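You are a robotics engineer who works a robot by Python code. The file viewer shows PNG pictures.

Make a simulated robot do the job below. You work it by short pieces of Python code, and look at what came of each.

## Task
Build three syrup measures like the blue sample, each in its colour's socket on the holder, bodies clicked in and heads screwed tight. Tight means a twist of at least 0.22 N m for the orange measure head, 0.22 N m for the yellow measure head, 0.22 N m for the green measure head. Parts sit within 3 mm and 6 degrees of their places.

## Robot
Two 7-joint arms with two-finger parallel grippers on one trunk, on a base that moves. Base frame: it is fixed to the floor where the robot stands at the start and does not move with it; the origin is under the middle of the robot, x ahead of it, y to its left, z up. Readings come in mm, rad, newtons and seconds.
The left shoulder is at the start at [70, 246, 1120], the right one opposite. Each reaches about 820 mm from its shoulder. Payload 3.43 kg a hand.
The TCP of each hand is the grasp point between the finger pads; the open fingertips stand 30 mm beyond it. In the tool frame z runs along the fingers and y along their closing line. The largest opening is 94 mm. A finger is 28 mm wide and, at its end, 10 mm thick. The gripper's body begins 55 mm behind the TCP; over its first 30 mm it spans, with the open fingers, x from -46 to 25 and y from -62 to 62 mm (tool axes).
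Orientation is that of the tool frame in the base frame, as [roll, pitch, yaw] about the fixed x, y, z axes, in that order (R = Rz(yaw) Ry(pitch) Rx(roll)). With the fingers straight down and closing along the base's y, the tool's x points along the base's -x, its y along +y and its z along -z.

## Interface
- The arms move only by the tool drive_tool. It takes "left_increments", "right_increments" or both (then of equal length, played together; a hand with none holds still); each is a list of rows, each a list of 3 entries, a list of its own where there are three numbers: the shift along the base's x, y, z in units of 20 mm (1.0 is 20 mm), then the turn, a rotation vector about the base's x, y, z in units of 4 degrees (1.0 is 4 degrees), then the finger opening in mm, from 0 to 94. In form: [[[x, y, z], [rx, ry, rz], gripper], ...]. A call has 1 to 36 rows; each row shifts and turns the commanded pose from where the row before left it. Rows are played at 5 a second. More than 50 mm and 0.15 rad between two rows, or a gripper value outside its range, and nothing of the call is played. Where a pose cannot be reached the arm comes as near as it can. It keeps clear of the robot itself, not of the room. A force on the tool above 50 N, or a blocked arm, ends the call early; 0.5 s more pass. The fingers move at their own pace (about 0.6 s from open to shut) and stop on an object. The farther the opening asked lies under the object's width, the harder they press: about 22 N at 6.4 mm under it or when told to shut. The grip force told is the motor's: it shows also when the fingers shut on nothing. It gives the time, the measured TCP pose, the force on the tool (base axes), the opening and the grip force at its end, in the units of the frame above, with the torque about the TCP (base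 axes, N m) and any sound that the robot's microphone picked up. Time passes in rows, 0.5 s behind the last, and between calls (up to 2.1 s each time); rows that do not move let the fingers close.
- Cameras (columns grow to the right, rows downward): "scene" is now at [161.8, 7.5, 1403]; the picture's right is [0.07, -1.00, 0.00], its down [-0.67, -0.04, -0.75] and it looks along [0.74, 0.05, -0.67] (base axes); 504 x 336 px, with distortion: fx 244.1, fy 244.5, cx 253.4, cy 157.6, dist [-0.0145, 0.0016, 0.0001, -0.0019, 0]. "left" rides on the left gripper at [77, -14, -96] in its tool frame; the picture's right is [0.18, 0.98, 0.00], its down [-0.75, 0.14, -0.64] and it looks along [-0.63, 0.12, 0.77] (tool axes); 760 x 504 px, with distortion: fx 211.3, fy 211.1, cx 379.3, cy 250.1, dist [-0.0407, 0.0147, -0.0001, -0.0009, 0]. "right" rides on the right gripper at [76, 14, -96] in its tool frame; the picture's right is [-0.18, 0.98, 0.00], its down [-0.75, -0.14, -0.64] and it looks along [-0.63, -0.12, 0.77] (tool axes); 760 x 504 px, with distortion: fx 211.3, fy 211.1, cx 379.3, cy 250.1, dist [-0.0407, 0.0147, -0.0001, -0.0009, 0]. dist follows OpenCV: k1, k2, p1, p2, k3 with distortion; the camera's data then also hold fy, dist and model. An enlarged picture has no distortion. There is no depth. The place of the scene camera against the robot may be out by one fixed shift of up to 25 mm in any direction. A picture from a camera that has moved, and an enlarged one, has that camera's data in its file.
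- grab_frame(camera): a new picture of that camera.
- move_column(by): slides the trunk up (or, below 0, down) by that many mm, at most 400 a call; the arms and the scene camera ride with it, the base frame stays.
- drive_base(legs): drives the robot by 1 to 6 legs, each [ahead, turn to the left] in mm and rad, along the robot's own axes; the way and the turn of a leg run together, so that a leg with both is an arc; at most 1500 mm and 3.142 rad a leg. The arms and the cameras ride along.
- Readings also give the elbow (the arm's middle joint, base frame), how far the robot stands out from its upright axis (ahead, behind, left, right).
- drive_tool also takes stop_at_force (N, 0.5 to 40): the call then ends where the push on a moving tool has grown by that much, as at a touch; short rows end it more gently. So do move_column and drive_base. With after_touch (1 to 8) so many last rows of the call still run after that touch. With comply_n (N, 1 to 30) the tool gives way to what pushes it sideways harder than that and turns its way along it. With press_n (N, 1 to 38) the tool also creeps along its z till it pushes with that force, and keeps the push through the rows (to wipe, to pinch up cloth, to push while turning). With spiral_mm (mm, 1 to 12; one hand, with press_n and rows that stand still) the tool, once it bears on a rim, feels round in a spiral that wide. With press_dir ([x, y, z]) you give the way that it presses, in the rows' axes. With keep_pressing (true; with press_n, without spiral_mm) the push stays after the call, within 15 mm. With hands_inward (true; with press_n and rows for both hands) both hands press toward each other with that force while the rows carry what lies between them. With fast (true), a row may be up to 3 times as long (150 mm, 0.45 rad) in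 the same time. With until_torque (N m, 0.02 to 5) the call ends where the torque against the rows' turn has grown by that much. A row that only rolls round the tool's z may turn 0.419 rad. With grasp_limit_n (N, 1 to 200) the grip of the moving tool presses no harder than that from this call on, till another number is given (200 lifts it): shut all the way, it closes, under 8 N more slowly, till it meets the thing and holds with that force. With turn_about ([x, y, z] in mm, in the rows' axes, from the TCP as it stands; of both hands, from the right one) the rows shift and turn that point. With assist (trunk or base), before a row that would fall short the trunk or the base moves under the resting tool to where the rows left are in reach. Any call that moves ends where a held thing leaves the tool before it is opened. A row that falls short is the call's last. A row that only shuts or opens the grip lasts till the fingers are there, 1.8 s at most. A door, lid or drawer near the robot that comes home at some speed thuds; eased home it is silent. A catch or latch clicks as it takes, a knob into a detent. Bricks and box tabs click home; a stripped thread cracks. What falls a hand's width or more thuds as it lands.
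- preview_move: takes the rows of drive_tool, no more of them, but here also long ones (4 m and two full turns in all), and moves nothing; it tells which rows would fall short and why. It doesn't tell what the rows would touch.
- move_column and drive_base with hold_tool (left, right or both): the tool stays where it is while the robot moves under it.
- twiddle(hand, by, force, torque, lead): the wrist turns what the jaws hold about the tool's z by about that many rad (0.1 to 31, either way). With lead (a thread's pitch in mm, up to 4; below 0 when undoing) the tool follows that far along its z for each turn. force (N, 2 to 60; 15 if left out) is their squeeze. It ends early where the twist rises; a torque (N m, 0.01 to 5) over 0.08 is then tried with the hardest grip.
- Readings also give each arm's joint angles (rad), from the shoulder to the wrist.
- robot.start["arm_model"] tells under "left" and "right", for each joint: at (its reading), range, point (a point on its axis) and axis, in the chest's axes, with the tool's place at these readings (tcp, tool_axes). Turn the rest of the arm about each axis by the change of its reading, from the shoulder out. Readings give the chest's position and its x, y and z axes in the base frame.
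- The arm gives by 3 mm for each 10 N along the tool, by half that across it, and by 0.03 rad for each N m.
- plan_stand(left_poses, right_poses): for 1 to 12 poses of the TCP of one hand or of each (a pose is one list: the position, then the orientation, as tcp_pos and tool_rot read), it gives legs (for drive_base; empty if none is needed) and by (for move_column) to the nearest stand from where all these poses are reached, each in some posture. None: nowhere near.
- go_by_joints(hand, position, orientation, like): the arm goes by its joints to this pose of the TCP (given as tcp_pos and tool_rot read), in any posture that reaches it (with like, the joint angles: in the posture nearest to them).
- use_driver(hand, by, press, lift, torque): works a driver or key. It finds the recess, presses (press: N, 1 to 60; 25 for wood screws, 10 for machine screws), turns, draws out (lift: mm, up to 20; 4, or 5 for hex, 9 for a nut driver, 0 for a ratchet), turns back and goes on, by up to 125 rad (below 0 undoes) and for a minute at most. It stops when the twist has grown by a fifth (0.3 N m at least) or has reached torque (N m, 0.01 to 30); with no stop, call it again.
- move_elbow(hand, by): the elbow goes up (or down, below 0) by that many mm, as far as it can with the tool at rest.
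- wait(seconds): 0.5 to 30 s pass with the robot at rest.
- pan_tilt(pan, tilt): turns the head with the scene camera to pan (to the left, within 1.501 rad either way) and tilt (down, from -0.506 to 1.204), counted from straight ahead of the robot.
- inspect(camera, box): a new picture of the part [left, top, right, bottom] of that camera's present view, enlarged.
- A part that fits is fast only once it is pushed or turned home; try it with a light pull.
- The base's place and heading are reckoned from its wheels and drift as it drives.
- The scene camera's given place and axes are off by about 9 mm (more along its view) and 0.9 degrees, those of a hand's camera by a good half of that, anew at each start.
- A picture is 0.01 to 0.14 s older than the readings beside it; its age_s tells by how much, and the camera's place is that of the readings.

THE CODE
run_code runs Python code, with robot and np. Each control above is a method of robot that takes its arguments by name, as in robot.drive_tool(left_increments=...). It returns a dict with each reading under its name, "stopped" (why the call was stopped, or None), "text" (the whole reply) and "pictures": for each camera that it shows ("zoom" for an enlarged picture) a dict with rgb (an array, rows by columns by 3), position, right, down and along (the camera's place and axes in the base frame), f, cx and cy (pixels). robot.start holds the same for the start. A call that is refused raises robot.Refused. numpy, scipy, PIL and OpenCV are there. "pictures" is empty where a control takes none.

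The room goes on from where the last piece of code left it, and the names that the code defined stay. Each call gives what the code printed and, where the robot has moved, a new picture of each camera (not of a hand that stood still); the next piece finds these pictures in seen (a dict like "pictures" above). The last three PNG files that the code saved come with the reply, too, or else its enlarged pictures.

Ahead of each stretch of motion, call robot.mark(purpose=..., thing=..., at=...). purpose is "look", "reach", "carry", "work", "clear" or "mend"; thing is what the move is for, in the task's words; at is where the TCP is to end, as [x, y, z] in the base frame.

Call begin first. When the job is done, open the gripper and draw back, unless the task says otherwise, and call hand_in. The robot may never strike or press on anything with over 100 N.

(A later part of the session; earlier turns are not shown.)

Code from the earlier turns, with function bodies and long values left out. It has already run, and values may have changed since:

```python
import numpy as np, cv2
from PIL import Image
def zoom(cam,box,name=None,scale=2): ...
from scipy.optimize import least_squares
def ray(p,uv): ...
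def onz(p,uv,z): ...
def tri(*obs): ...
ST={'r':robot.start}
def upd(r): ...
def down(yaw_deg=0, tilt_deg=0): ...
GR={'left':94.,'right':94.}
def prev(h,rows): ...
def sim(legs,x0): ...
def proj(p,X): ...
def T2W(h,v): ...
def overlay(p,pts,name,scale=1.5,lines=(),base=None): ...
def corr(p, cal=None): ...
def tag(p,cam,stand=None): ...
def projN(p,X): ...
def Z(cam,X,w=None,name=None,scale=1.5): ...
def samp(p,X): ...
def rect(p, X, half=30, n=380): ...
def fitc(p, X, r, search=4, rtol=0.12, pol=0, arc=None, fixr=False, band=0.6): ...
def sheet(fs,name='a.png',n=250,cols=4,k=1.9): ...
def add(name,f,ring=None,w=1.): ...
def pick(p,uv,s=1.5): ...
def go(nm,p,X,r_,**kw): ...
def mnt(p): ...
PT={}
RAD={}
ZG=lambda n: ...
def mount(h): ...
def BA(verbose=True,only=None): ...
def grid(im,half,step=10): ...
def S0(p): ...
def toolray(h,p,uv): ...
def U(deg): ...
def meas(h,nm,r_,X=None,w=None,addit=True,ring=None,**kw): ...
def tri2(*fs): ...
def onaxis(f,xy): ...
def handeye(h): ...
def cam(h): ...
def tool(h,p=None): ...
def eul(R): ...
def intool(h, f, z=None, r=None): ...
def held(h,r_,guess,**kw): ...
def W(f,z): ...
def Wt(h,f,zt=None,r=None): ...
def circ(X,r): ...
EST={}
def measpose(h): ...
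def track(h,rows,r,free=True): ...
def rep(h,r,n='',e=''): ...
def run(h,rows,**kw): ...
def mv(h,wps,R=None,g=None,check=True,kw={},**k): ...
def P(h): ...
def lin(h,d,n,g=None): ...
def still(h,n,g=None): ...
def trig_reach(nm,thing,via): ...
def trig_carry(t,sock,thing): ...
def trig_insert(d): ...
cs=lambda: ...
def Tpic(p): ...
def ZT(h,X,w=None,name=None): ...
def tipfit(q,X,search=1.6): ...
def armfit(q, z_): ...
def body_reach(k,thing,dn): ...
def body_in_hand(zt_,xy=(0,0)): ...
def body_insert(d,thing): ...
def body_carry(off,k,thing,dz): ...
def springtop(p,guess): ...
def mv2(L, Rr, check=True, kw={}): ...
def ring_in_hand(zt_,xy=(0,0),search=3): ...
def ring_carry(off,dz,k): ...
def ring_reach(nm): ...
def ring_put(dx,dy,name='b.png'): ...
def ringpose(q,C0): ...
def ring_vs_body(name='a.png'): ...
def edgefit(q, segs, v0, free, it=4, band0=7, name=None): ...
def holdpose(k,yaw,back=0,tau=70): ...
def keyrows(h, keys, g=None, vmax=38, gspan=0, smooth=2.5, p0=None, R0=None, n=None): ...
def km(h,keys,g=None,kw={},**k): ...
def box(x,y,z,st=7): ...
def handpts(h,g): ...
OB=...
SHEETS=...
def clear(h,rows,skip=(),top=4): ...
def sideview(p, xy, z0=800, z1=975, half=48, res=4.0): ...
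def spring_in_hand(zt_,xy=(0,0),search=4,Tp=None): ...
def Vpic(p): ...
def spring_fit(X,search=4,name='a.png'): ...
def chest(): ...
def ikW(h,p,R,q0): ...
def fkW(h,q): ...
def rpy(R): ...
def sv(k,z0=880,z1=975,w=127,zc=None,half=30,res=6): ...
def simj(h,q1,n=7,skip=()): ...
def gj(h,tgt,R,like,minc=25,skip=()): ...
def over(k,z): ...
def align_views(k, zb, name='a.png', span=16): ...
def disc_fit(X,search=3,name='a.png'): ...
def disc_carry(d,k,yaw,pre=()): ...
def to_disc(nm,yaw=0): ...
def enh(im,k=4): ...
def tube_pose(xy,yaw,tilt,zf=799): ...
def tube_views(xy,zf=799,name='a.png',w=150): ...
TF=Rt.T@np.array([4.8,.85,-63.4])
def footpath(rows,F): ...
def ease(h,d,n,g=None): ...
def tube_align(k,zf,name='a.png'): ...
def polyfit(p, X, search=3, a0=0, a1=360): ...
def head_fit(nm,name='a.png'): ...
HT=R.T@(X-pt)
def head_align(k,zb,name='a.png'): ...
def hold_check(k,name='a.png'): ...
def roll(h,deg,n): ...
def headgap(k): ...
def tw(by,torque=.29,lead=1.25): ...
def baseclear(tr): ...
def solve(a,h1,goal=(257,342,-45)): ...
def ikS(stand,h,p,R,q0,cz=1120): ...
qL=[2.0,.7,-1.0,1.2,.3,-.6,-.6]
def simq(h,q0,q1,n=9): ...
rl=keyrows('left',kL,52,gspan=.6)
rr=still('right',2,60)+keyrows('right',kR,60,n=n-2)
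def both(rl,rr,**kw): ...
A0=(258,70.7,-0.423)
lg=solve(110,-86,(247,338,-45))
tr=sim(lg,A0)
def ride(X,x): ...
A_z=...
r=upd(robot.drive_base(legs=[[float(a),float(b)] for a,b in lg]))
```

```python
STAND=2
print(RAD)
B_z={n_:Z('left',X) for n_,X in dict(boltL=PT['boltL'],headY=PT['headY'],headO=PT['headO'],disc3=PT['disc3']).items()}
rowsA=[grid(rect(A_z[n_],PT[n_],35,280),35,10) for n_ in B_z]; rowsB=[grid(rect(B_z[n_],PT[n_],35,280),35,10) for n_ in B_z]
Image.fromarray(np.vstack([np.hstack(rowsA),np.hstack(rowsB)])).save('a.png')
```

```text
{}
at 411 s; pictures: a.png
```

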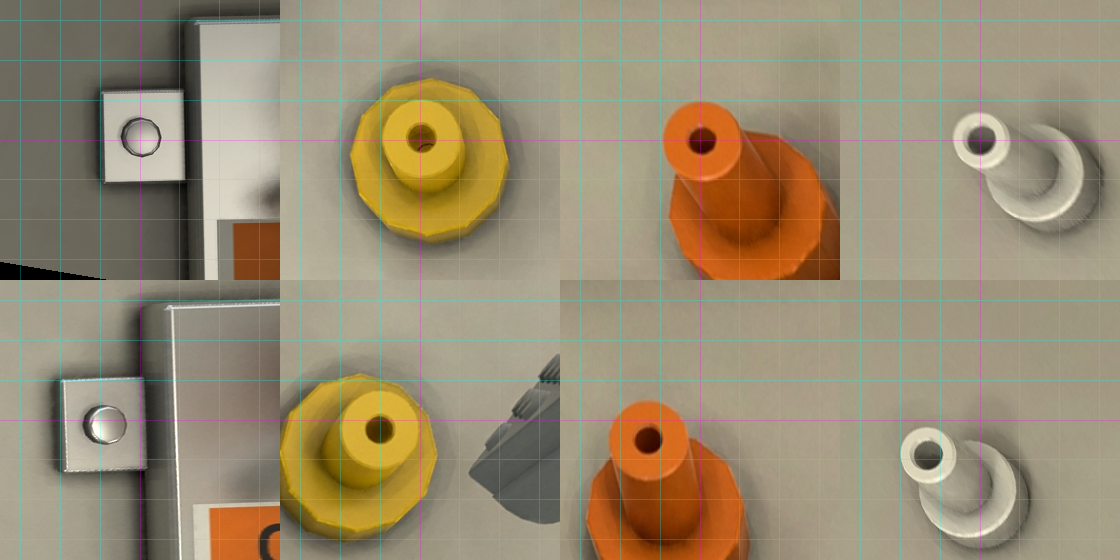

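```python
sh={'boltL':((-2.0,9.0),4.7),'headY':((-2.75,10.5),3.3),'headO':((-4.5,13.2),3.3),'disc3':((-8.7,13.2),3.5)}
a_,b_=[],[]
for n_,(d_,r_) in sh.items():
    fa_=fitc(A_z[n_],PT[n_],r_,search=1.5,rtol=.12,band=.3); fb_=fitc(B_z[n_],PT[n_]+np.r_[d_,0],r_,search=1.5,rtol=.12,band=.3)
    print(n_,fa_['X']-PT[n_],fb_['X']-PT[n_],round(fa_['inl'],2),round(fb_['inl'],2)); a_.append(PT[n_][:2]); b_.append(fb_['X'][:2])
a_,b_=np.array(a_),np.array(b_)
def rig(v,X): c,s=np.cos(v[2]),np.sin(v[2]); return (np.array(X,float)-[640,0])@np.array([[c,s],[-s,c]])+[640,0]+v[:2]
s=least_squares(lambda v:(rig(v,a_)-b_).ravel(),[0,0,0]); V2=s.x; print(V2,np.degrees(V2[2]),s.fun.round(2))
PT_A=dict(PT); OB_A=dict(OB); SH_A=dict(SHEETS)
for n_ in PT: PT[n_]=np.r_[rig(V2,PT_A[n_][:2]),PT_A[n_][2]]
for n_ in OB: OB[n_]=(*map(float,rig(V2,OB_A[n_][:2])),*OB_A[n_][2:])
for n_ in SHEETS: SHEETS[n_]=tuple(np.r_[rig(V2,a[:2]),a[2]] for a in SH_A[n_])
OB.pop('headG',None)
print({k_:PT['sock'+k_].round(1) for k_ in 'OYG'},OB['tubeL'],OB['tube3'],rig(V2,[1020,903]))
zs1=Z('scene',np.r_[OB['tubeL'][:2],820],w=84); zs2=Z('scene',np.r_[rig(V2,[1020,903]),820],w=84)
Image.fromarray(np.hstack([enh(zs1['rgb'],3),enh(zs2['rgb'],3)])).save('a.png')
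zl1=Z('left',np.r_[OB['tubeL'][:2],820],w=160); Image.fromarray(enh(zl1['rgb'],3)).save('b.png')
```

```text
boltL [ 0.67 -0.29  0.  ] [-1.18  7.95  0.  ] 1.0 0.8
headY [ 0.32 -0.5   0.  ] [-2.5  10.18  0.  ] 0.97 0.92
headO [-0.23 -0.63  0.  ] [-5.19 12.93  0.  ] 1.0 1.0
disc3 [-0.1 -0.4  0. ] [-8.85 12.98  0.  ] 1.0 1.0
[-0.02  8.34  0.01] 0.7596341602060407 [-0.02  0.33 -0.03 -0.29  0.24  0.08 -0.19 -0.11]
{'O': array([637.4,  25.3, 832.7]), 'Y': array([641. , -89.8, 832.7]), 'G': array([ 644.7, -204.7,  832.7])} (984.4106707082558, 807.9722211833086, 19, 853) (777.1748737603607, 975.2394458968514, 19, 853) [1007.98  916.29]
at 411 s; pictures: a.png, b.png
```

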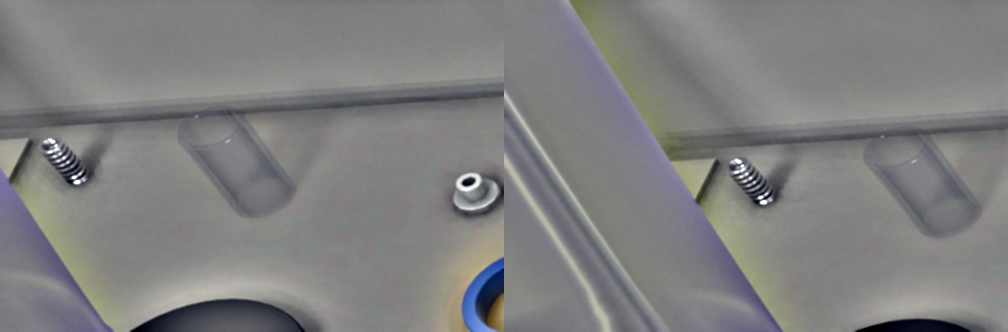

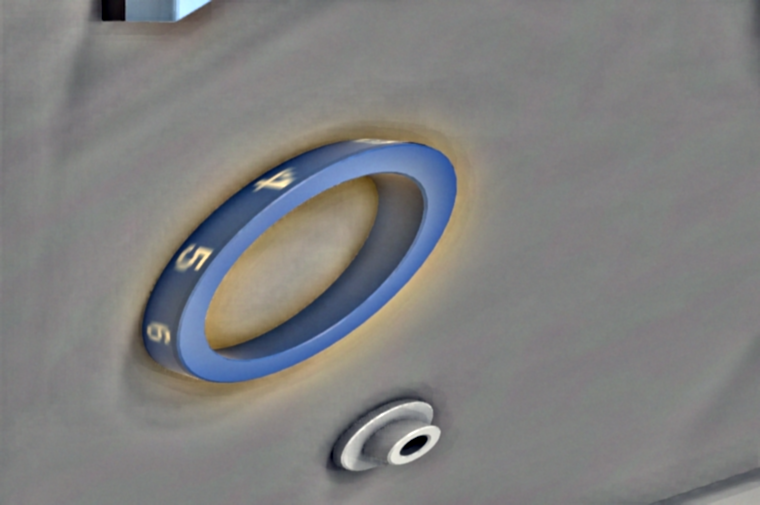

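```python
d3=onz(zs1,(470,181),809.7); dS=PT['disc3']-d3; print('scene offset at disc',dS)
tf=onz(zs1,(263,196),799)+dS; tt=onz(zs1,(212,131),849)+dS; sf=onz(zs1,(78,178),799)+dS; st_=onz(zs1,(51,146),823)+dS
print('tube foot',tf,'top',tt,'spring',sf,st_)
print(TF,HT)
print('shoulder',fkW('left',np.array(ST['r']['left_joint angles']))[2][1])
Image.fromarray(grid(rect(zs1,[990,800,799],150,900),150,10)).save('a.png')
```

```text
scene offset at disc [ 1.19 -1.16  0.01]
tube foot [985.13 813.32 799.01] top [981.25 810.65 849.01] spring [1007.11  924.57  799.01] [1006.5   922.97  823.01]
[11.7  0.  62.5] [-0.21 -0.08  4.17]
shoulder [ 449.95  485.08 1120.3 ]
at 411 s; pictures: a.png
```

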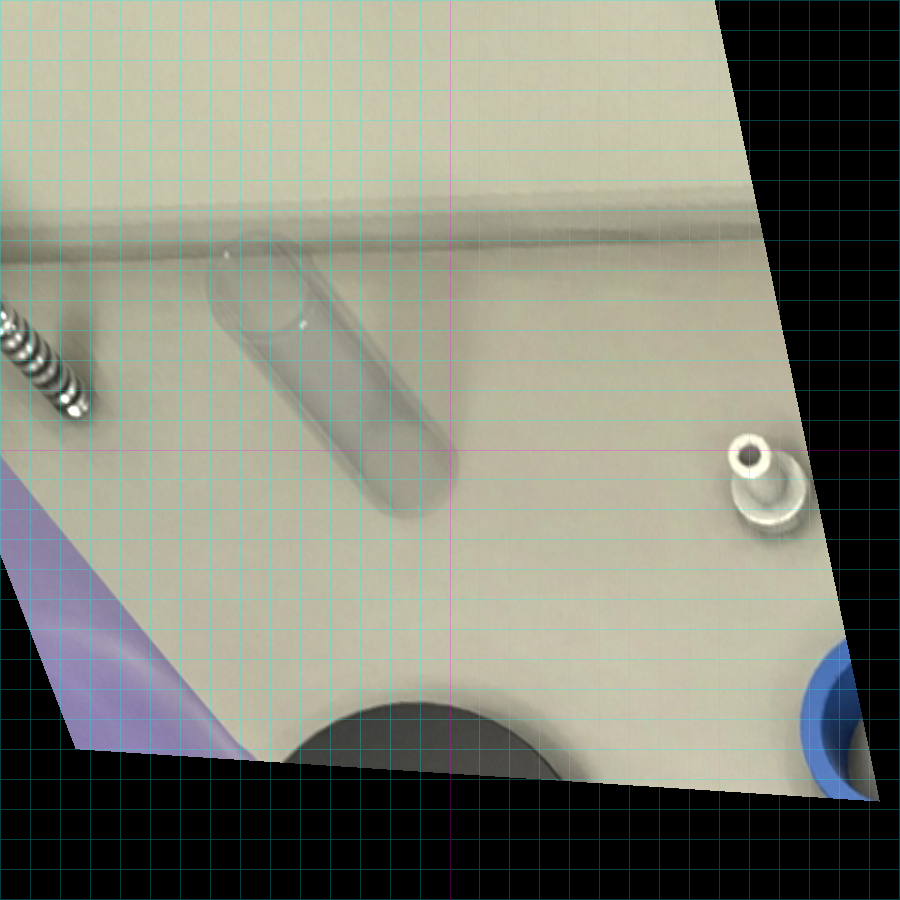

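```python
sc2=tag(robot.grab_frame(camera='scene')['pictures']['scene'],'scene')
for uv_ in [(100,50),(120,46),(60,54),(200,36),(220,32)]:
    o_,d_=ray(sc2,uv_) if isinstance(ray(sc2,uv_),tuple) else (sc2['position'],ray(sc2,uv_)); t_=(1056-o_[0])/d_[0]; print(uv_,(o_+t_*d_).round())
zz_=tag(zoom('scene',[40,10,166,94]),'scene'); Image.fromarray(np.clip(zz_['rgb']*1.4,0,255).astype(np.uint8)).save('a.png')
SHEETS['wall']=(np.array([1090.,-400,799]),np.array([1040.,1400,799]),np.array([1090.,-400,1600]))
TL=np.array([984,812.5]); OB['tubeL']=(*TL,19,853); S3=np.array([1007,924.]); OB['spring3']=(*S3,7,824); OB['disc3']=(*PT['disc3'][:2],13,811); OB['bring']=(*rig(V2,[900,620]),45,815)
g,Rg=tube_pose(TL,22,15)
keys=[([800,520,1030],down(-10,5)),(g-Rg[:,2]*110+[-10,-25,0],down(18,14)),(g-Rg[:,2]*35,Rg)]
rows=keyrows('left',keys,52); print(len(rows)); clear('left',rows,top=6); prev('left',rows)
print(ikW('left',g,Rg,qL))
```

```text
(100, 50) [1056.  743.  909.]
(120, 46) [1056.  676.  920.]
(60, 54) [1056.  871.  903.]
(200, 36) [1056.  425.  940.]
(220, 32) [1056.  364.  950.]
20
clearance [('tubeL', (14.7, 19)), ('wall', (40.3, 19)), ('lid', (57.7, 19)), ('table', (63.0, 19)), ('sample2', (72.0, 0)), ('disc3', (85.2, 19))]
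every row is in reach
(array([ 2.34,  1.01, -0.98,  0.99,  0.68, -0.88, -0.17]), np.float64(0.0005772589007683075))
at 411 s; pictures: scene, a.png
```

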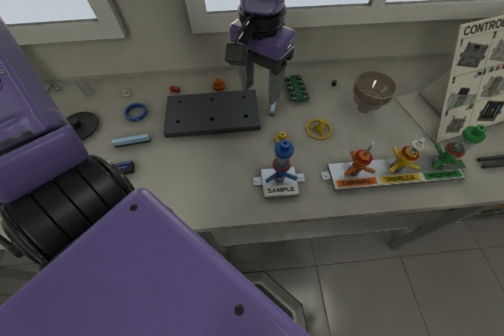

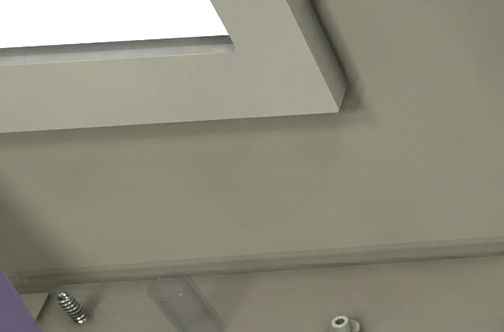

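```python
pl=cam('left'); zl=tag(zoom('left',[633,220,760,304]),'left'); Image.fromarray(np.clip(zl['rgb']*1.5,0,255).astype(np.uint8)).save('a.png')
for uv_ in [(340,112),(348,91)]:
    d_=ray(zz_,uv_); d_=d_[1] if isinstance(d_,tuple) else d_; o_=zz_['position']
    print(uv_,[(o_+(x_-o_[0])/d_[0]*d_).round().tolist() for x_ in(1000,1020,1040,1060,1080)])
```

```text
(340, 112) [[1000.0, 621.0, 979.0], [1020.0, 631.0, 967.0], [1040.0, 641.0, 955.0], [1060.0, 651.0, 943.0], [1080.0, 660.0, 931.0]]
(348, 91) [[1000.0, 609.0, 994.0], [1020.0, 618.0, 982.0], [1040.0, 628.0, 971.0], [1060.0, 637.0, 959.0], [1080.0, 647.0, 947.0]]
at 411 s; pictures: a.png
```

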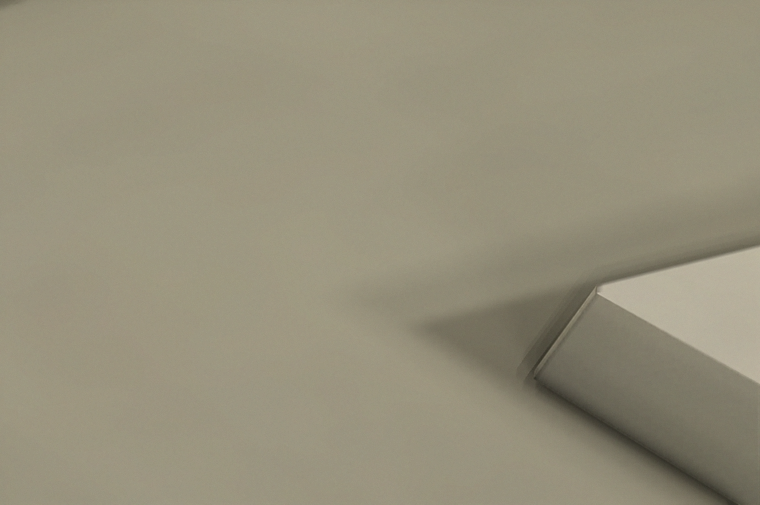

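```python
print(tri((zz_,(340,112)),(zl,(598,289))),tri((zz_,(348,91)),(zl,(535,379))))
```

```text
(array([1056.19,  648.4 ,  946.02]), [0.9, 0.9]) (array([1091.2 ,  650.18,  944.71]), [3.3, 3.3])
at 411 s; pictures: none, as the robot has not moved
```

```python
robot.mark(purpose='reach',thing='clear tube for the yellow measure',at=g.tolist())
r=km('left',keys,52)
z,q=tube_views(TL)
```

```text
left 20 at [971.07 807.53 894.95] dev [-0.05  0.62  0.98] eul [ -0.01 -15.04  21.98] F [-0.4, -0.4, 0.0] T [-0.01, 0.0, 0.01] gap 52.7 0.0 q [2.57, 2.01, 1.08, 1.09, -1.6, -1.83, 0.81] t 416.1
   elbow [600.2, 715.8, 1031.3]
at 416 s; pictures: scene, left, a.png
```

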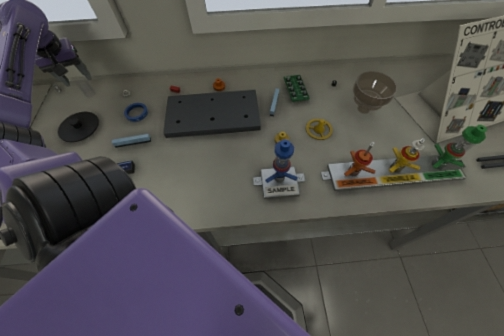

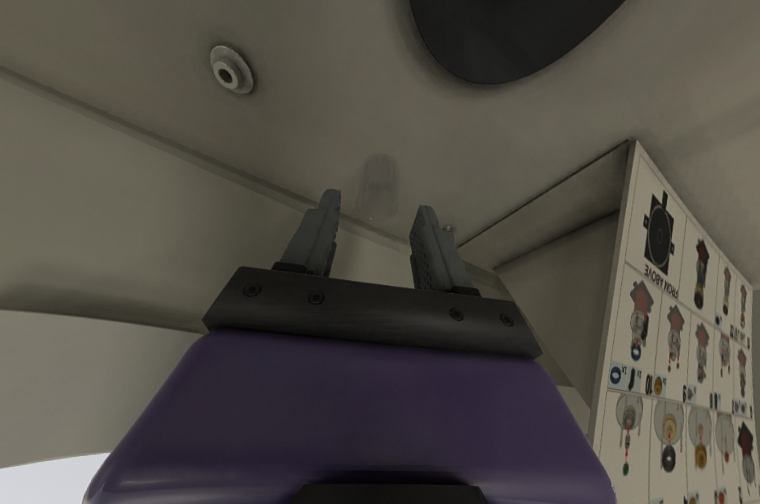

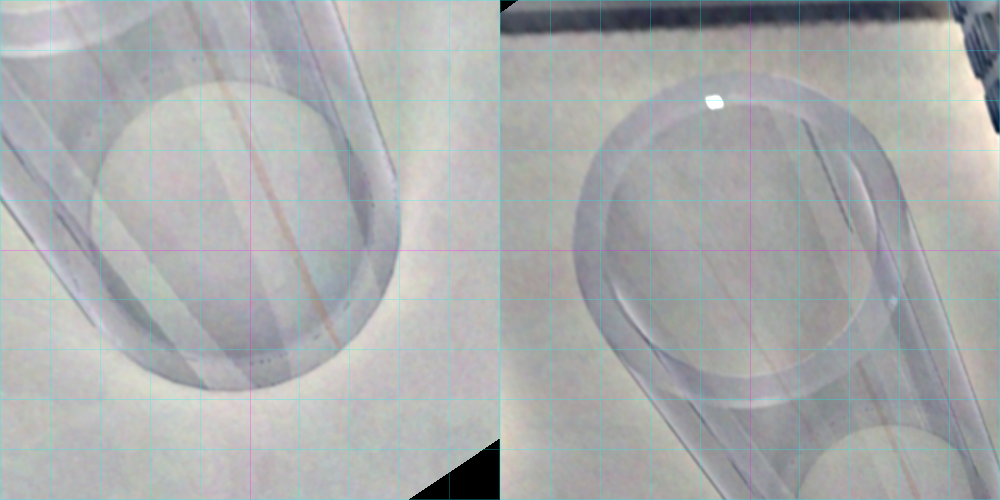

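```python
ff=fitc(q,np.r_[TL+[2.9,1.9],799],14,search=1,rtol=.04,band=.3); ft=fitc(q,np.r_[TL+[2.9,1.9],848.5],17,search=1.5,rtol=.04,band=.3,arc=(-90,130))
print(ff['X'],ff['r'],ff['inl'],ft['X'],ft['r'],ft['inl'])
a,b,c=disc_fit(PT['disc3'],name='b.png')
LT=cam('left'); zSp=Z('left',np.r_[S3,812]); Image.fromarray(zSp['rgb']).save('c.png')
print('sheet front foot',onz(LT,(634,139),799),'plate rear',onz(LT,(462,246),799))
Image.fromarray(grid(rect(LT,[940,900,799],150,900),150,10)).save('a.png')
print(tool('left')[0],P('left'))
```

```text
[987.01 814.56 799.  ] 13.861065717434942 0.8 [986.23 814.05 848.5 ] 17.08556193752494 0.7583333333333333
hole [977.99 692.41 809.71] 3.65 1.0 boss [977.65 692.65 810.31] 6.91 0.81 foot [978.86 691.75 799.11] 12.5 0.95
sheet front foot [851.32 961.33 799.  ] plate rear [1020.66  965.94  799.  ]
[971.08 808.21 894.79] [971.07 807.53 894.95]
at 416 s; pictures: b.png, c.png, a.png
```

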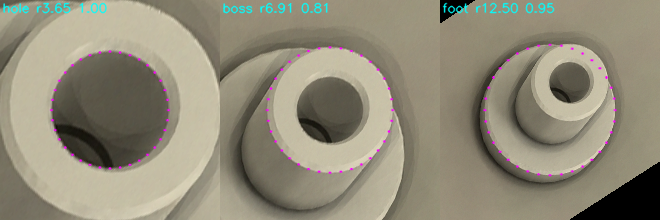

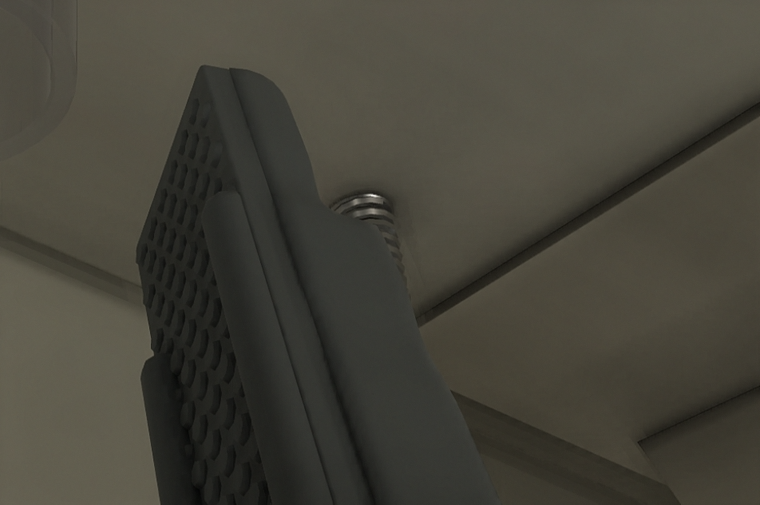

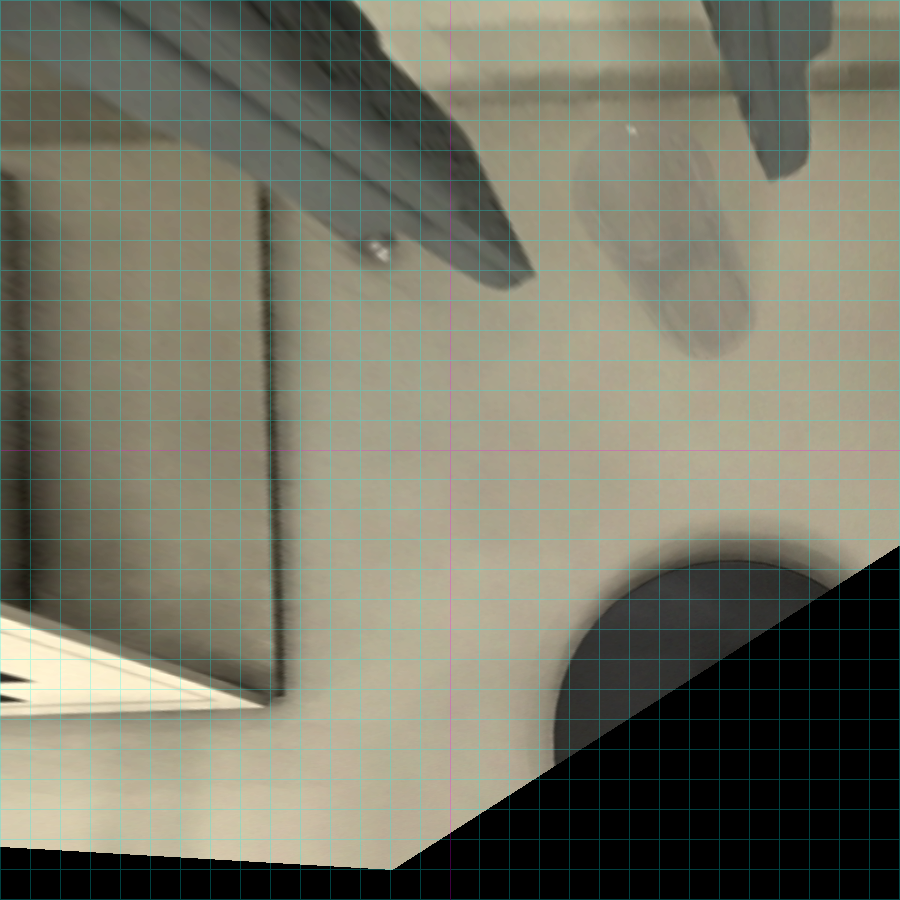

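```python
SHEETS['gsheet']=(np.array([852.,958,799]),np.array([840.,1390,799]),np.array([978.,962,1075]))
TL=np.array([986.7,814.4]); PT['disc3'][:2]=[977.9,692.5]; S3=np.array([1008,924.])
g,Rg=tube_pose(TL,22,15); d=g-tool('left')[0]; print(d)
r=run('left',ease('left',d,5)+still('left',3,29.5))
print(r['left_elbow'])
z=ZT('left',[0,0,-45]) if False else None
pt,R=tool('left'); z,q=tube_views(TL); print(pt)
```

```text
[ 11.11   4.36 -34.03]
left 8 at [982.44 812.15 860.79] dev [ 0.66  0.64 -0.33] eul [ -0.02 -15.03  21.96] F [0.5, 0.3, -0.7] T [-0.03, 0.05, -0.01] gap 33.5 12.9 q [2.63, 1.98, 0.92, 0.96, -1.62, -1.68, 0.72] t 418.5
   stopped: None {'left_mean force': [-0.13, -0.21, -0.21]}
[609.3, 708.4, 1036.7]
[983.18 811.98 860.69]
at 419 s; pictures: scene, left, a.png
```

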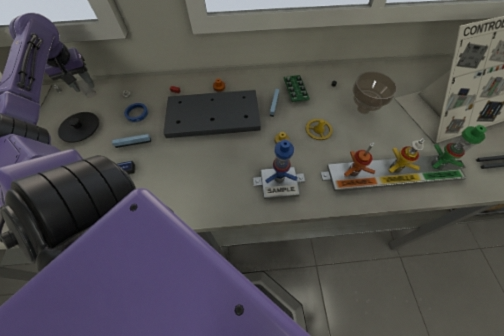

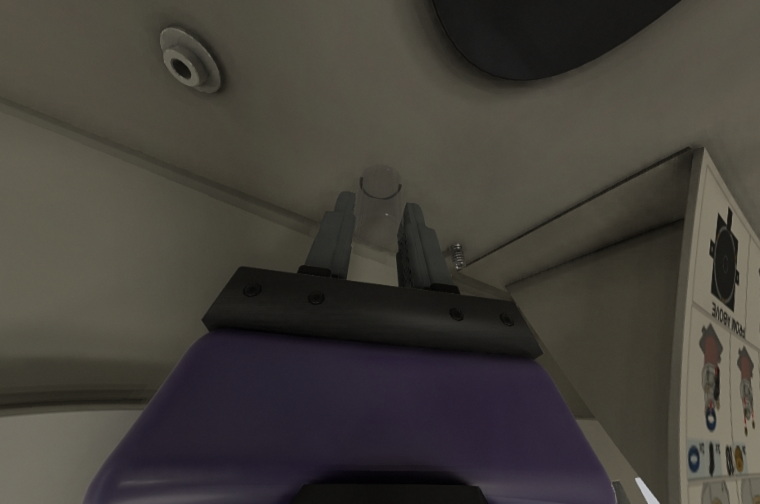

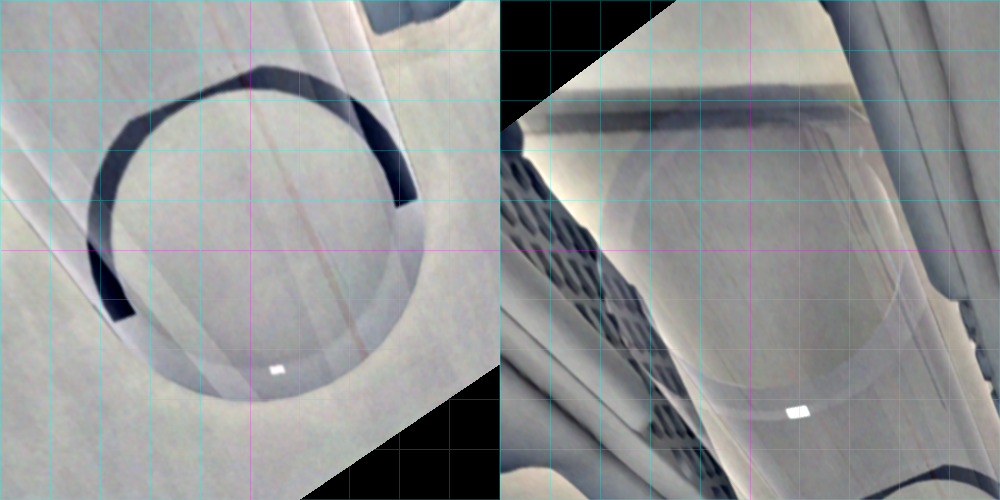

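```python
TF=R.T@(np.array([988.4,814.0,799])-pt); print(TF)
tg,RV=holdpose('Y',1.6,85); print(tg)
q0=np.array(ST['r']['right_joint angles'])
for like in ([2.2,.65,.37,2.17,-1.03,.72,-.6],[2.0,1.2,.6,2.1,-1.3,.2,-.6],[2.3,.2,.3,2.2,-.8,1.1,-.5],[2.0,1.0,.4,2.1,-1.2,.4,-.6]):
    q1,e=ikW('right',tg,RV,like); print(np.round(q1,2),round(e,1),fkW('right',q1)[2][3].round()); simj('right',q1)
    for k_,bk in (('Y',0),('O',85),('O',0)):
        q2,e=ikW('right',*holdpose(k_,1.6,bk),q1); print('     ',k_,bk,np.round(q2,2),round(e,1),fkW('right',q2)[2][3].round())
```

```text
[10.57  0.01 61.04]
[542.49 -92.57 917.57]
[ 2.21  0.69  0.36  2.14 -1.07  0.68 -0.56] 0.0 [ 151. -146. 1238.]
[[334.0, -167.0, 961.0], [383.0, -148.0, 972.0], [426.0, -129.0, 974.0], [462.0, -113.0, 967.0], [493.0, -101.0, 953.0], [519.0, -95.0, 935.0], [542.0, -93.0, 918.0]]
elbow z [987, 1057, 1129, 1192, 1237]
clearance [('flangeY', (57.5, 23)), ('trigY', (58.7, 23)), ('rodY', (68.9, 23)), ('trigO', (76.2, 23))]
      Y 0 [ 2.01  0.45  0.5   1.85 -0.98  0.69 -0.5 ] 0.0 [ 232. -135. 1211.]
      O 85 [ 2.19  0.43  0.46  2.36 -0.76  1.06 -0.9 ] 0.0 [ 222. -117. 1257.]
      O 0 [ 2.04  0.22  0.56  2.06 -0.67  0.99 -0.81] 0.0 [ 286.  -95. 1229.]
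[ 2.07  0.9   0.56  2.14 -0.92  0.5  -0.79] 0.0 [ 110. -163. 1192.]
[[334.0, -167.0, 961.0], [374.0, -153.0, 971.0], [412.0, -139.0, 974.0], [448.0, -126.0, 970.0], [482.0, -115.0, 958.0], [514.0, -104.0, 940.0], [542.0, -93.0, 918.0]]
elbow z [987, 1050, 1111, 1160, 1191]
clearance [('flangeY', (57.5, 23)), ('trigY', (58.7, 23)), ('rodY', (68.9, 23)), ('trigO', (76.2, 23))]
      Y 0 [ 1.87  0.62  0.7   1.85 -0.89  0.54 -0.71] 0.0 [ 197. -157. 1173.]
      O 85 [ 2.06  0.63  0.59  2.36 -0.69  0.95 -1.11] 0.0 [ 184. -149. 1214.]
      O 0 [ 1.91  0.39  0.7   2.06 -0.62  0.9  -1.02] 0.0 [ 256. -128. 1192.]
[ 2.32  0.32  0.14  2.14 -1.16  1.   -0.33] 0.0 [ 228.  -93. 1289.]
[[334.0, -167.0, 961.0], [396.0, -139.0, 974.0], [444.0, -110.0, 972.0], [479.0, -89.0, 958.0], [504.0, -80.0, 938.0], [524.0, -83.0, 922.0], [542.0, -93.0, 918.0]]
elbow z [987, 1073, 1165, 1243, 1289]
clearance [('flangeY', (57.5, 23)), ('trigY', (58.7, 23)), ('rodY', (68.9, 23)), ('trigO', (76.2, 23))]
      Y 0 [ 2.13  0.16  0.27  1.85 -1.04  0.93 -0.26] 0.0 [ 287.  -82. 1250.]
      O 85 [ 2.33  0.11  0.33  2.36 -0.82  1.23 -0.63] 0.0 [ 276.  -51. 1300.]
      O 0 [ 2.18 -0.04  0.4   2.06 -0.7   1.11 -0.54] 0.0 [ 324.  -32. 1264.]
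[ 2.12  0.84  0.49  2.14 -0.98  0.56 -0.71] 0.0 [ 122. -159. 1207.]
[[334.0, -167.0, 961.0], [377.0, -152.0, 971.0], [416.0, -136.0, 974.0], [452.0, -122.0, 969.0], [486.0, -111.0, 957.0], [516.0, -101.0, 939.0], [542.0, -93.0, 918.0]]
elbow z [987, 1052, 1116, 1169, 1206]
clearance [('flangeY', (57.5, 23)), ('trigY', (58.7, 23)), ('rodY', (68.9, 23)), ('trigO', (76.2, 23))]
      Y 0 [ 1.92  0.57  0.63  1.85 -0.93  0.59 -0.63] 0.0 [ 208. -151. 1186.]
      O 85 [ 2.11  0.56  0.54  2.36 -0.72  0.98 -1.04] 0.0 [ 196. -140. 1229.]
      O 0 [ 1.96  0.34  0.65  2.06 -0.64  0.93 -0.95] 0.0 [ 266. -119. 1205.]
at 419 s; pictures: none, as the robot has not moved
```

```python
robot.mark(purpose='reach',thing='yellow body',at=tg.tolist())
r=gj('right',tg,RV,[2.2,.65,.37,2.17,-1.03,.72,-.6])
Image.fromarray(np.hstack([sv(k_,820,975,w=330,half=50,res=4) for k_ in 'OYG'])).save('a.png')
print(tool('left')[0])
```

```text
[[334.0, -167.0, 961.0], [383.0, -148.0, 972.0], [426.0, -129.0, 974.0], [462.0, -113.0, 967.0], [493.0, -101.0, 953.0], [519.0, -95.0, 935.0], [542.0, -93.0, 918.0]]
elbow z [987, 1057, 1129, 1192, 1237]
clearance [('flangeY', (57.5, 23)), ('trigY', (58.7, 23)), ('rodY', (68.9, 23)), ('trigO', (76.2, 23))]
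right joints at [542.2  -92.66 917.49] dev [-0.29 -0.09 -0.08] eul [  0.2  -69.88   1.46] F [0.8, -0.1, -0.1] T [-0.04, 0.01, 0.0] gap 60.3 0.1 q [2.23, 0.68, 0.34, 2.14, -1.08, 0.68, -0.53] t 421.6
   elbow [152.7, -142.4, 1240.9]
[983.43 811.97 860.74]
at 422 s; pictures: scene, right, a.png
```

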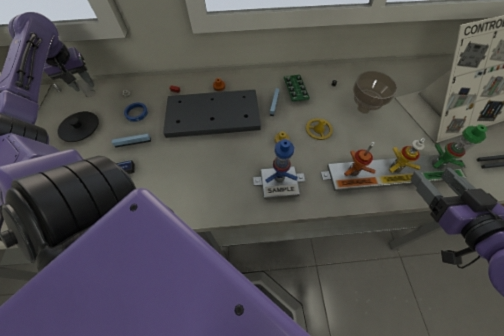

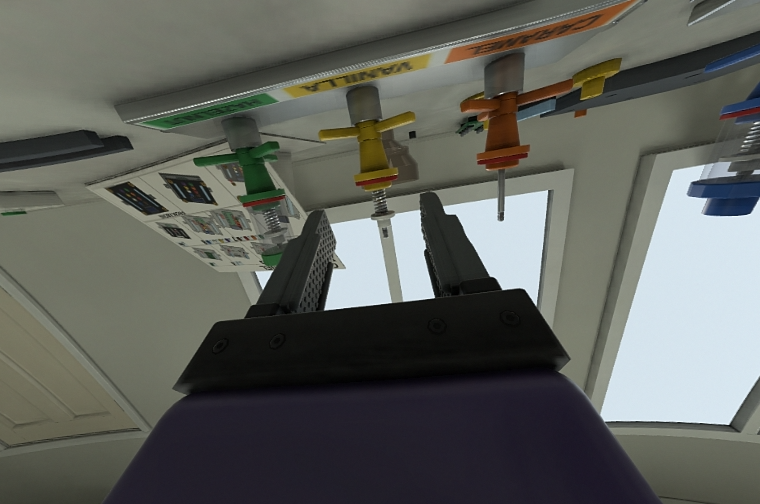

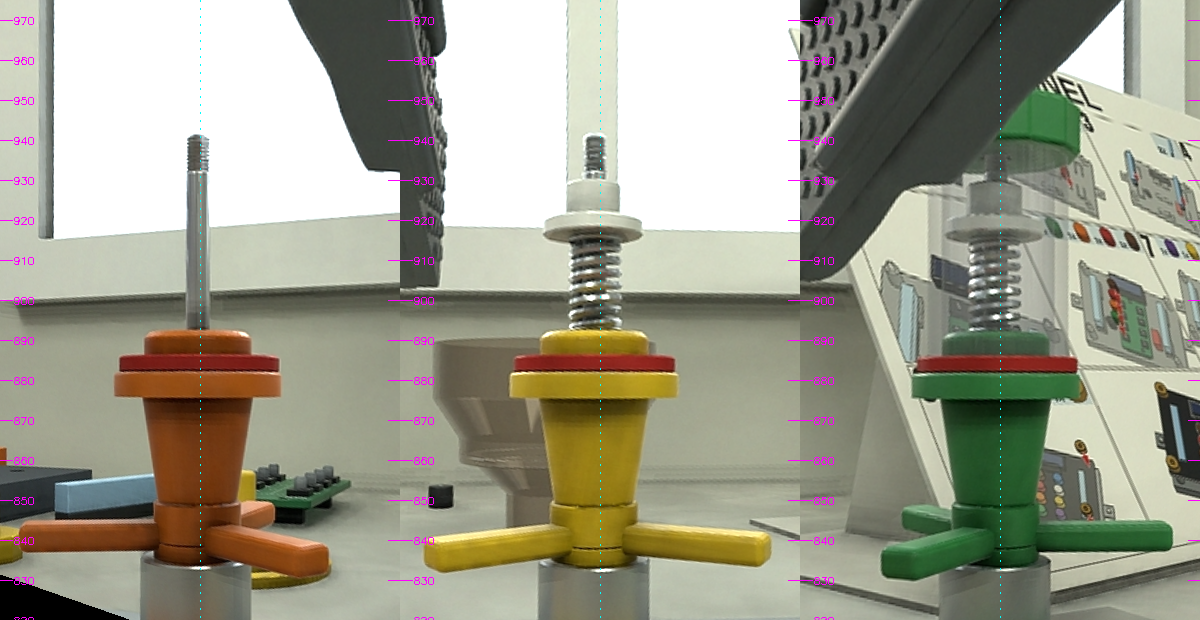

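```python
OB.pop('tubeL',None)
def tube_keys(k,pre,yaw,tilt,zf=926):
    Rp=down(yaw,tilt); tg=over(k,zf)-Rp@TF
    return pre+[(tg+[25,45,62],down(yaw+8,tilt)),(tg+[0,0,48],Rp),(tg,Rp)],tg
p,Rc_=EST['left']
PT['sockY'][1]+=.7; PT['sockO'][1]+=.3
keys,tg=tube_keys('Y',[(p+[-6,-3,55],Rc_),(np.array([900,700,985.]),down(12,15)),(np.array([800,500,1030.]),down(-10,15)),(np.array([750,260,1045.]),down(-45,15))],-88.4,15)
rows=keyrows('left',keys); print(len(rows),tg); clear('left',rows,top=6); prev('left',rows)
fp=footpath(rows,TF); print(np.round(fp[-9:]-np.r_[PT['sockY'][:2],0],1)); print(np.round(fp[:5],1))
```

```text
32 [640.86 -83.53 987.69]
clearance [('rodY', (21.1, 31)), ('wall', (29.1, 0)), ('table', (31.6, 0)), ('other', (56.8, 31)), ('lid', (59.4, 0)), ('flangeY', (64.1, 31))]
every row is in reach
[[ 66.6 185.  985.8]
 [ 56.5 150.1 986.4]
 [ 45.7 113.4 986.9]
 [ 35.4  78.7 987.2]
 [ 22.1  43.5 984.3]
 [  9.5  16.8 973.2]
 [  1.4   2.4 950.7]
 [  0.   -0.  932.6]
 [  0.   -0.  926. ]]
[[986.9 813.9 806.3]
 [983.9 811.6 826.2]
 [974.2 799.7 853.6]
 [959.2 778.7 874.5]
 [939.9 750.9 892.1]]
at 422 s; pictures: scene
```

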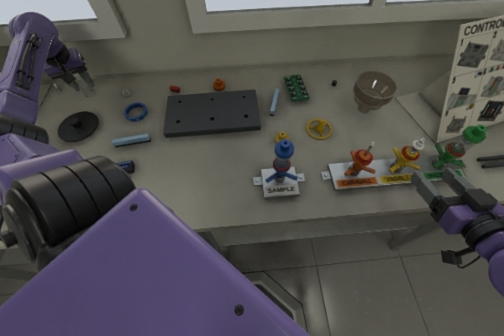

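```python
robot.mark(purpose='carry',thing='clear tube for the yellow measure',at=(tg-[0,0,41]).tolist())
r=km('left',keys)
tube_align('Y',927)
```

```text
left 32 at [641.19 -84.22 987.6 ] dev [ 0.81 -1.72 -0.22] eul [  0.06 -14.96 -88.35] F [-0.2, 1.1, 0.5] T [0.02, 0.0, 0.0] gap 33.5 12.5 q [1.74, 0.13, 1.46, 1.15, -0.97, -1.56, 0.67] t 428.6
   elbow [668.0, 298.0, 1167.7]
12 px/mm | side view right = [-0.05 -1.  ] | left view right = [-1.   -0.03]
at 429 s; pictures: scene, left, a.png
```

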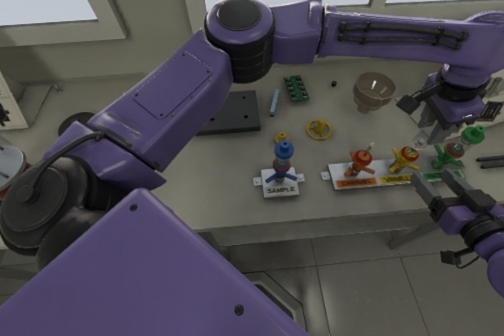

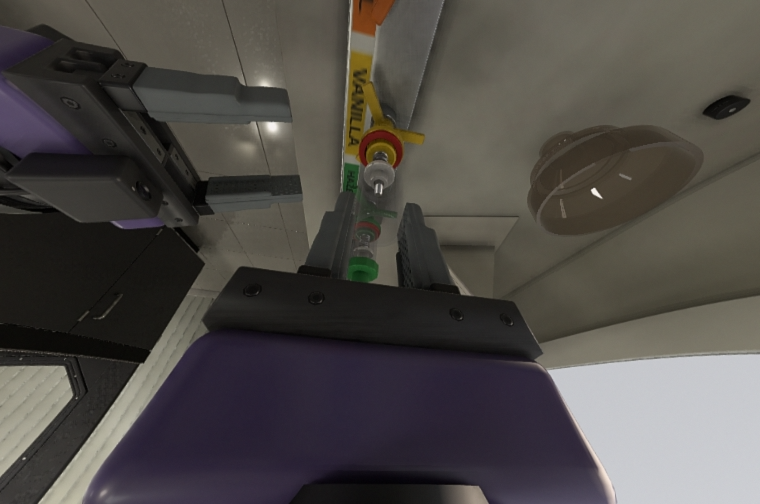

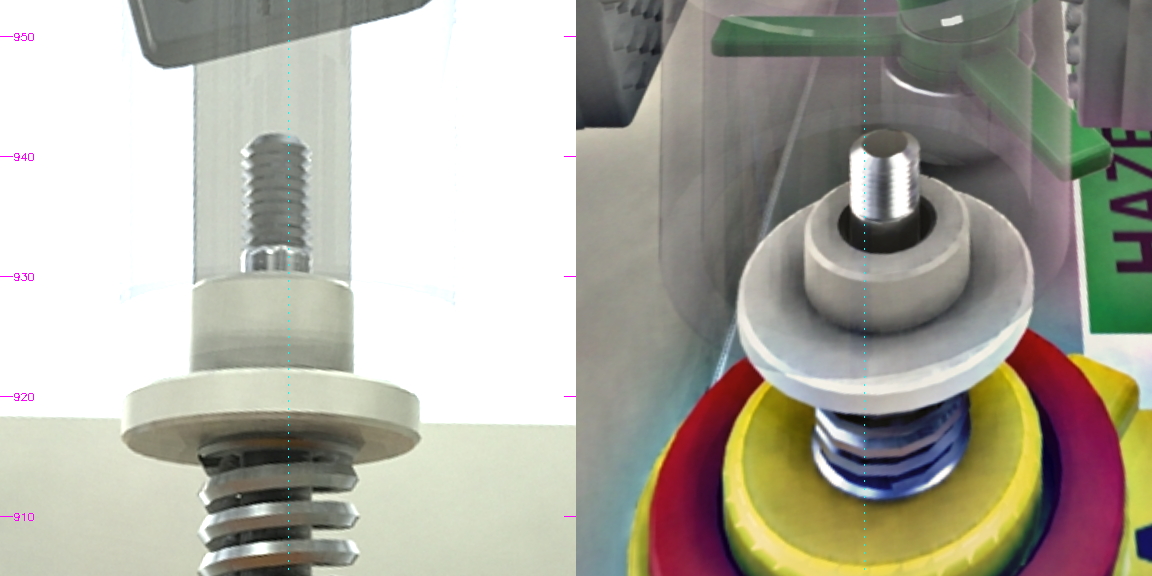

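```python
r=run('left',lin('left',[-1.6,1.15,-1],2)+ease('left',[0,0,-29],6),stop_at_force=5)
tube_align('Y',897)
```

```text
left 8 at [639.41 -82.4  956.67] dev [-0.44  1.69 -2.33] eul [  0.12 -14.93 -88.31] F [-0.6, -0.2, -0.9] T [-0.02, -0.01, 0.03] gap 33.5 12.5 q [1.7, 0.14, 1.44, 1.19, -1.03, -1.5, 0.67] t 431.4
12 px/mm | side view right = [-0.05 -1.  ] | left view right = [-1.   -0.03]
at 431 s; pictures: scene, left, a.png
```

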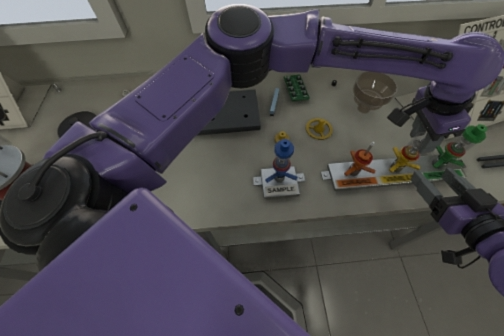

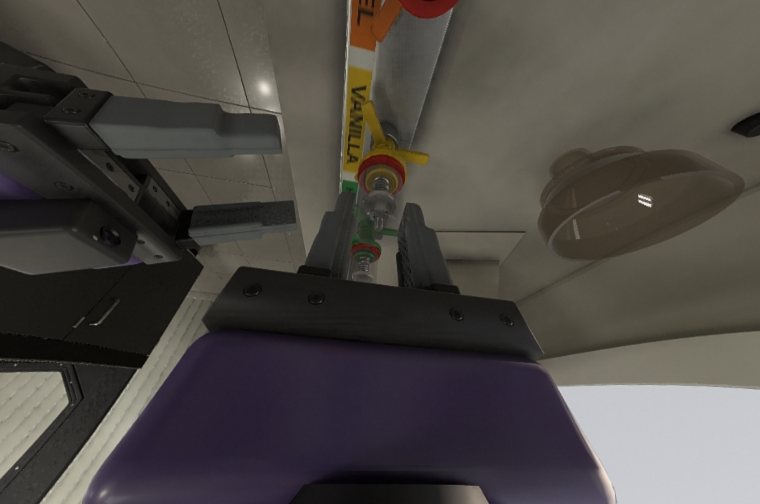

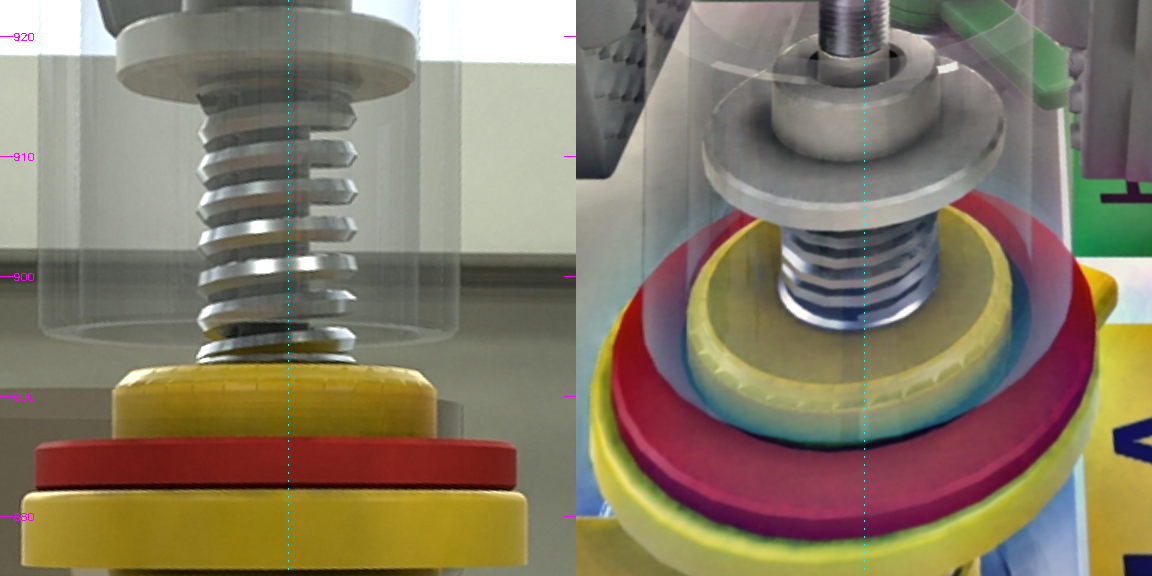

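```python
r=run('left',lin('left',[0.2,-1.9,-1],2))
tube_align('Y',897)
```

```text
left 2 at [639.24 -84.27 956.09] dev [-0.92  0.06  1.05] eul [  0.14 -14.89 -88.28] F [-0.4, -0.1, -0.6] T [0.03, 0.03, -0.02] gap 33.5 11.8 q [1.7, 0.13, 1.44, 1.17, -1.03, -1.5, 0.67] t 432.1
12 px/mm | side view right = [-0.04 -1.  ] | left view right = [-1.   -0.03]
at 432 s; pictures: scene, a.png
```

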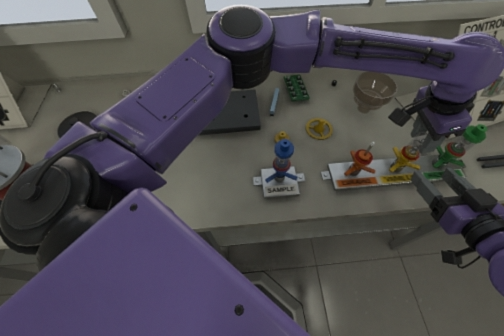

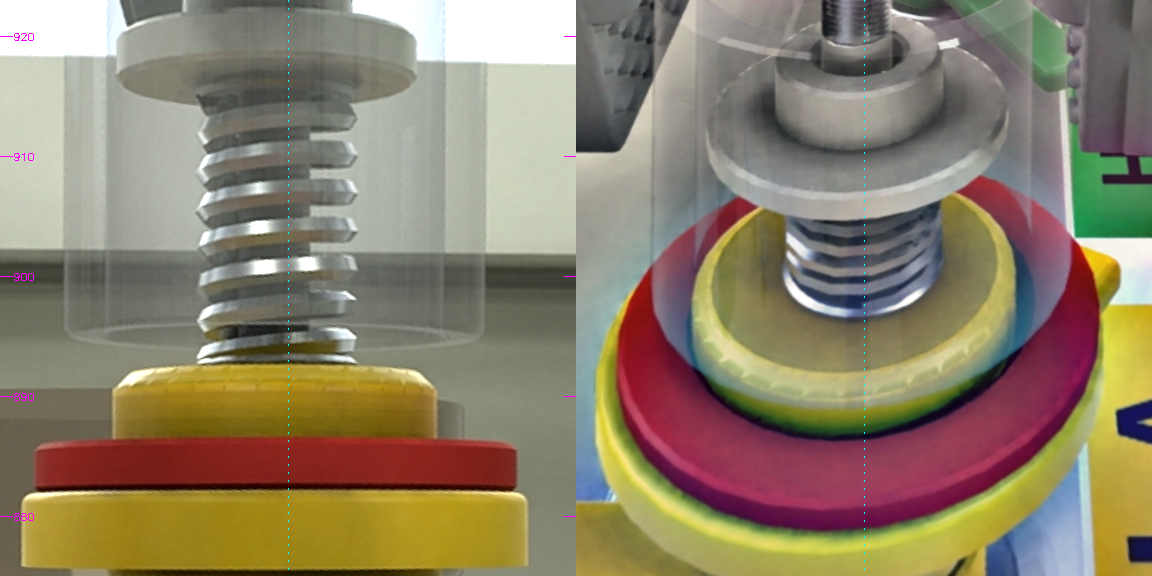

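```python
r=run('left',lin('left',[0.5,0,-1.5],1)+lin('left',[0,0,-8.5],4),stop_at_force=4)
tube_align('Y',892)
```

```text
left 5 at [639.33 -84.47 946.35] dev [-1.02 -0.48  0.65] eul [  0.19 -14.9  -88.26] F [0.2, -0.4, 0.5] T [-0.03, -0.04, -0.01] gap 33.5 12.8 q [1.69, 0.13, 1.42, 1.18, -1.04, -1.48, 0.66] t 433.8
12 px/mm | side view right = [-0.04 -1.  ] | left view right = [-1.   -0.03]
at 434 s; pictures: scene, left, a.png
```

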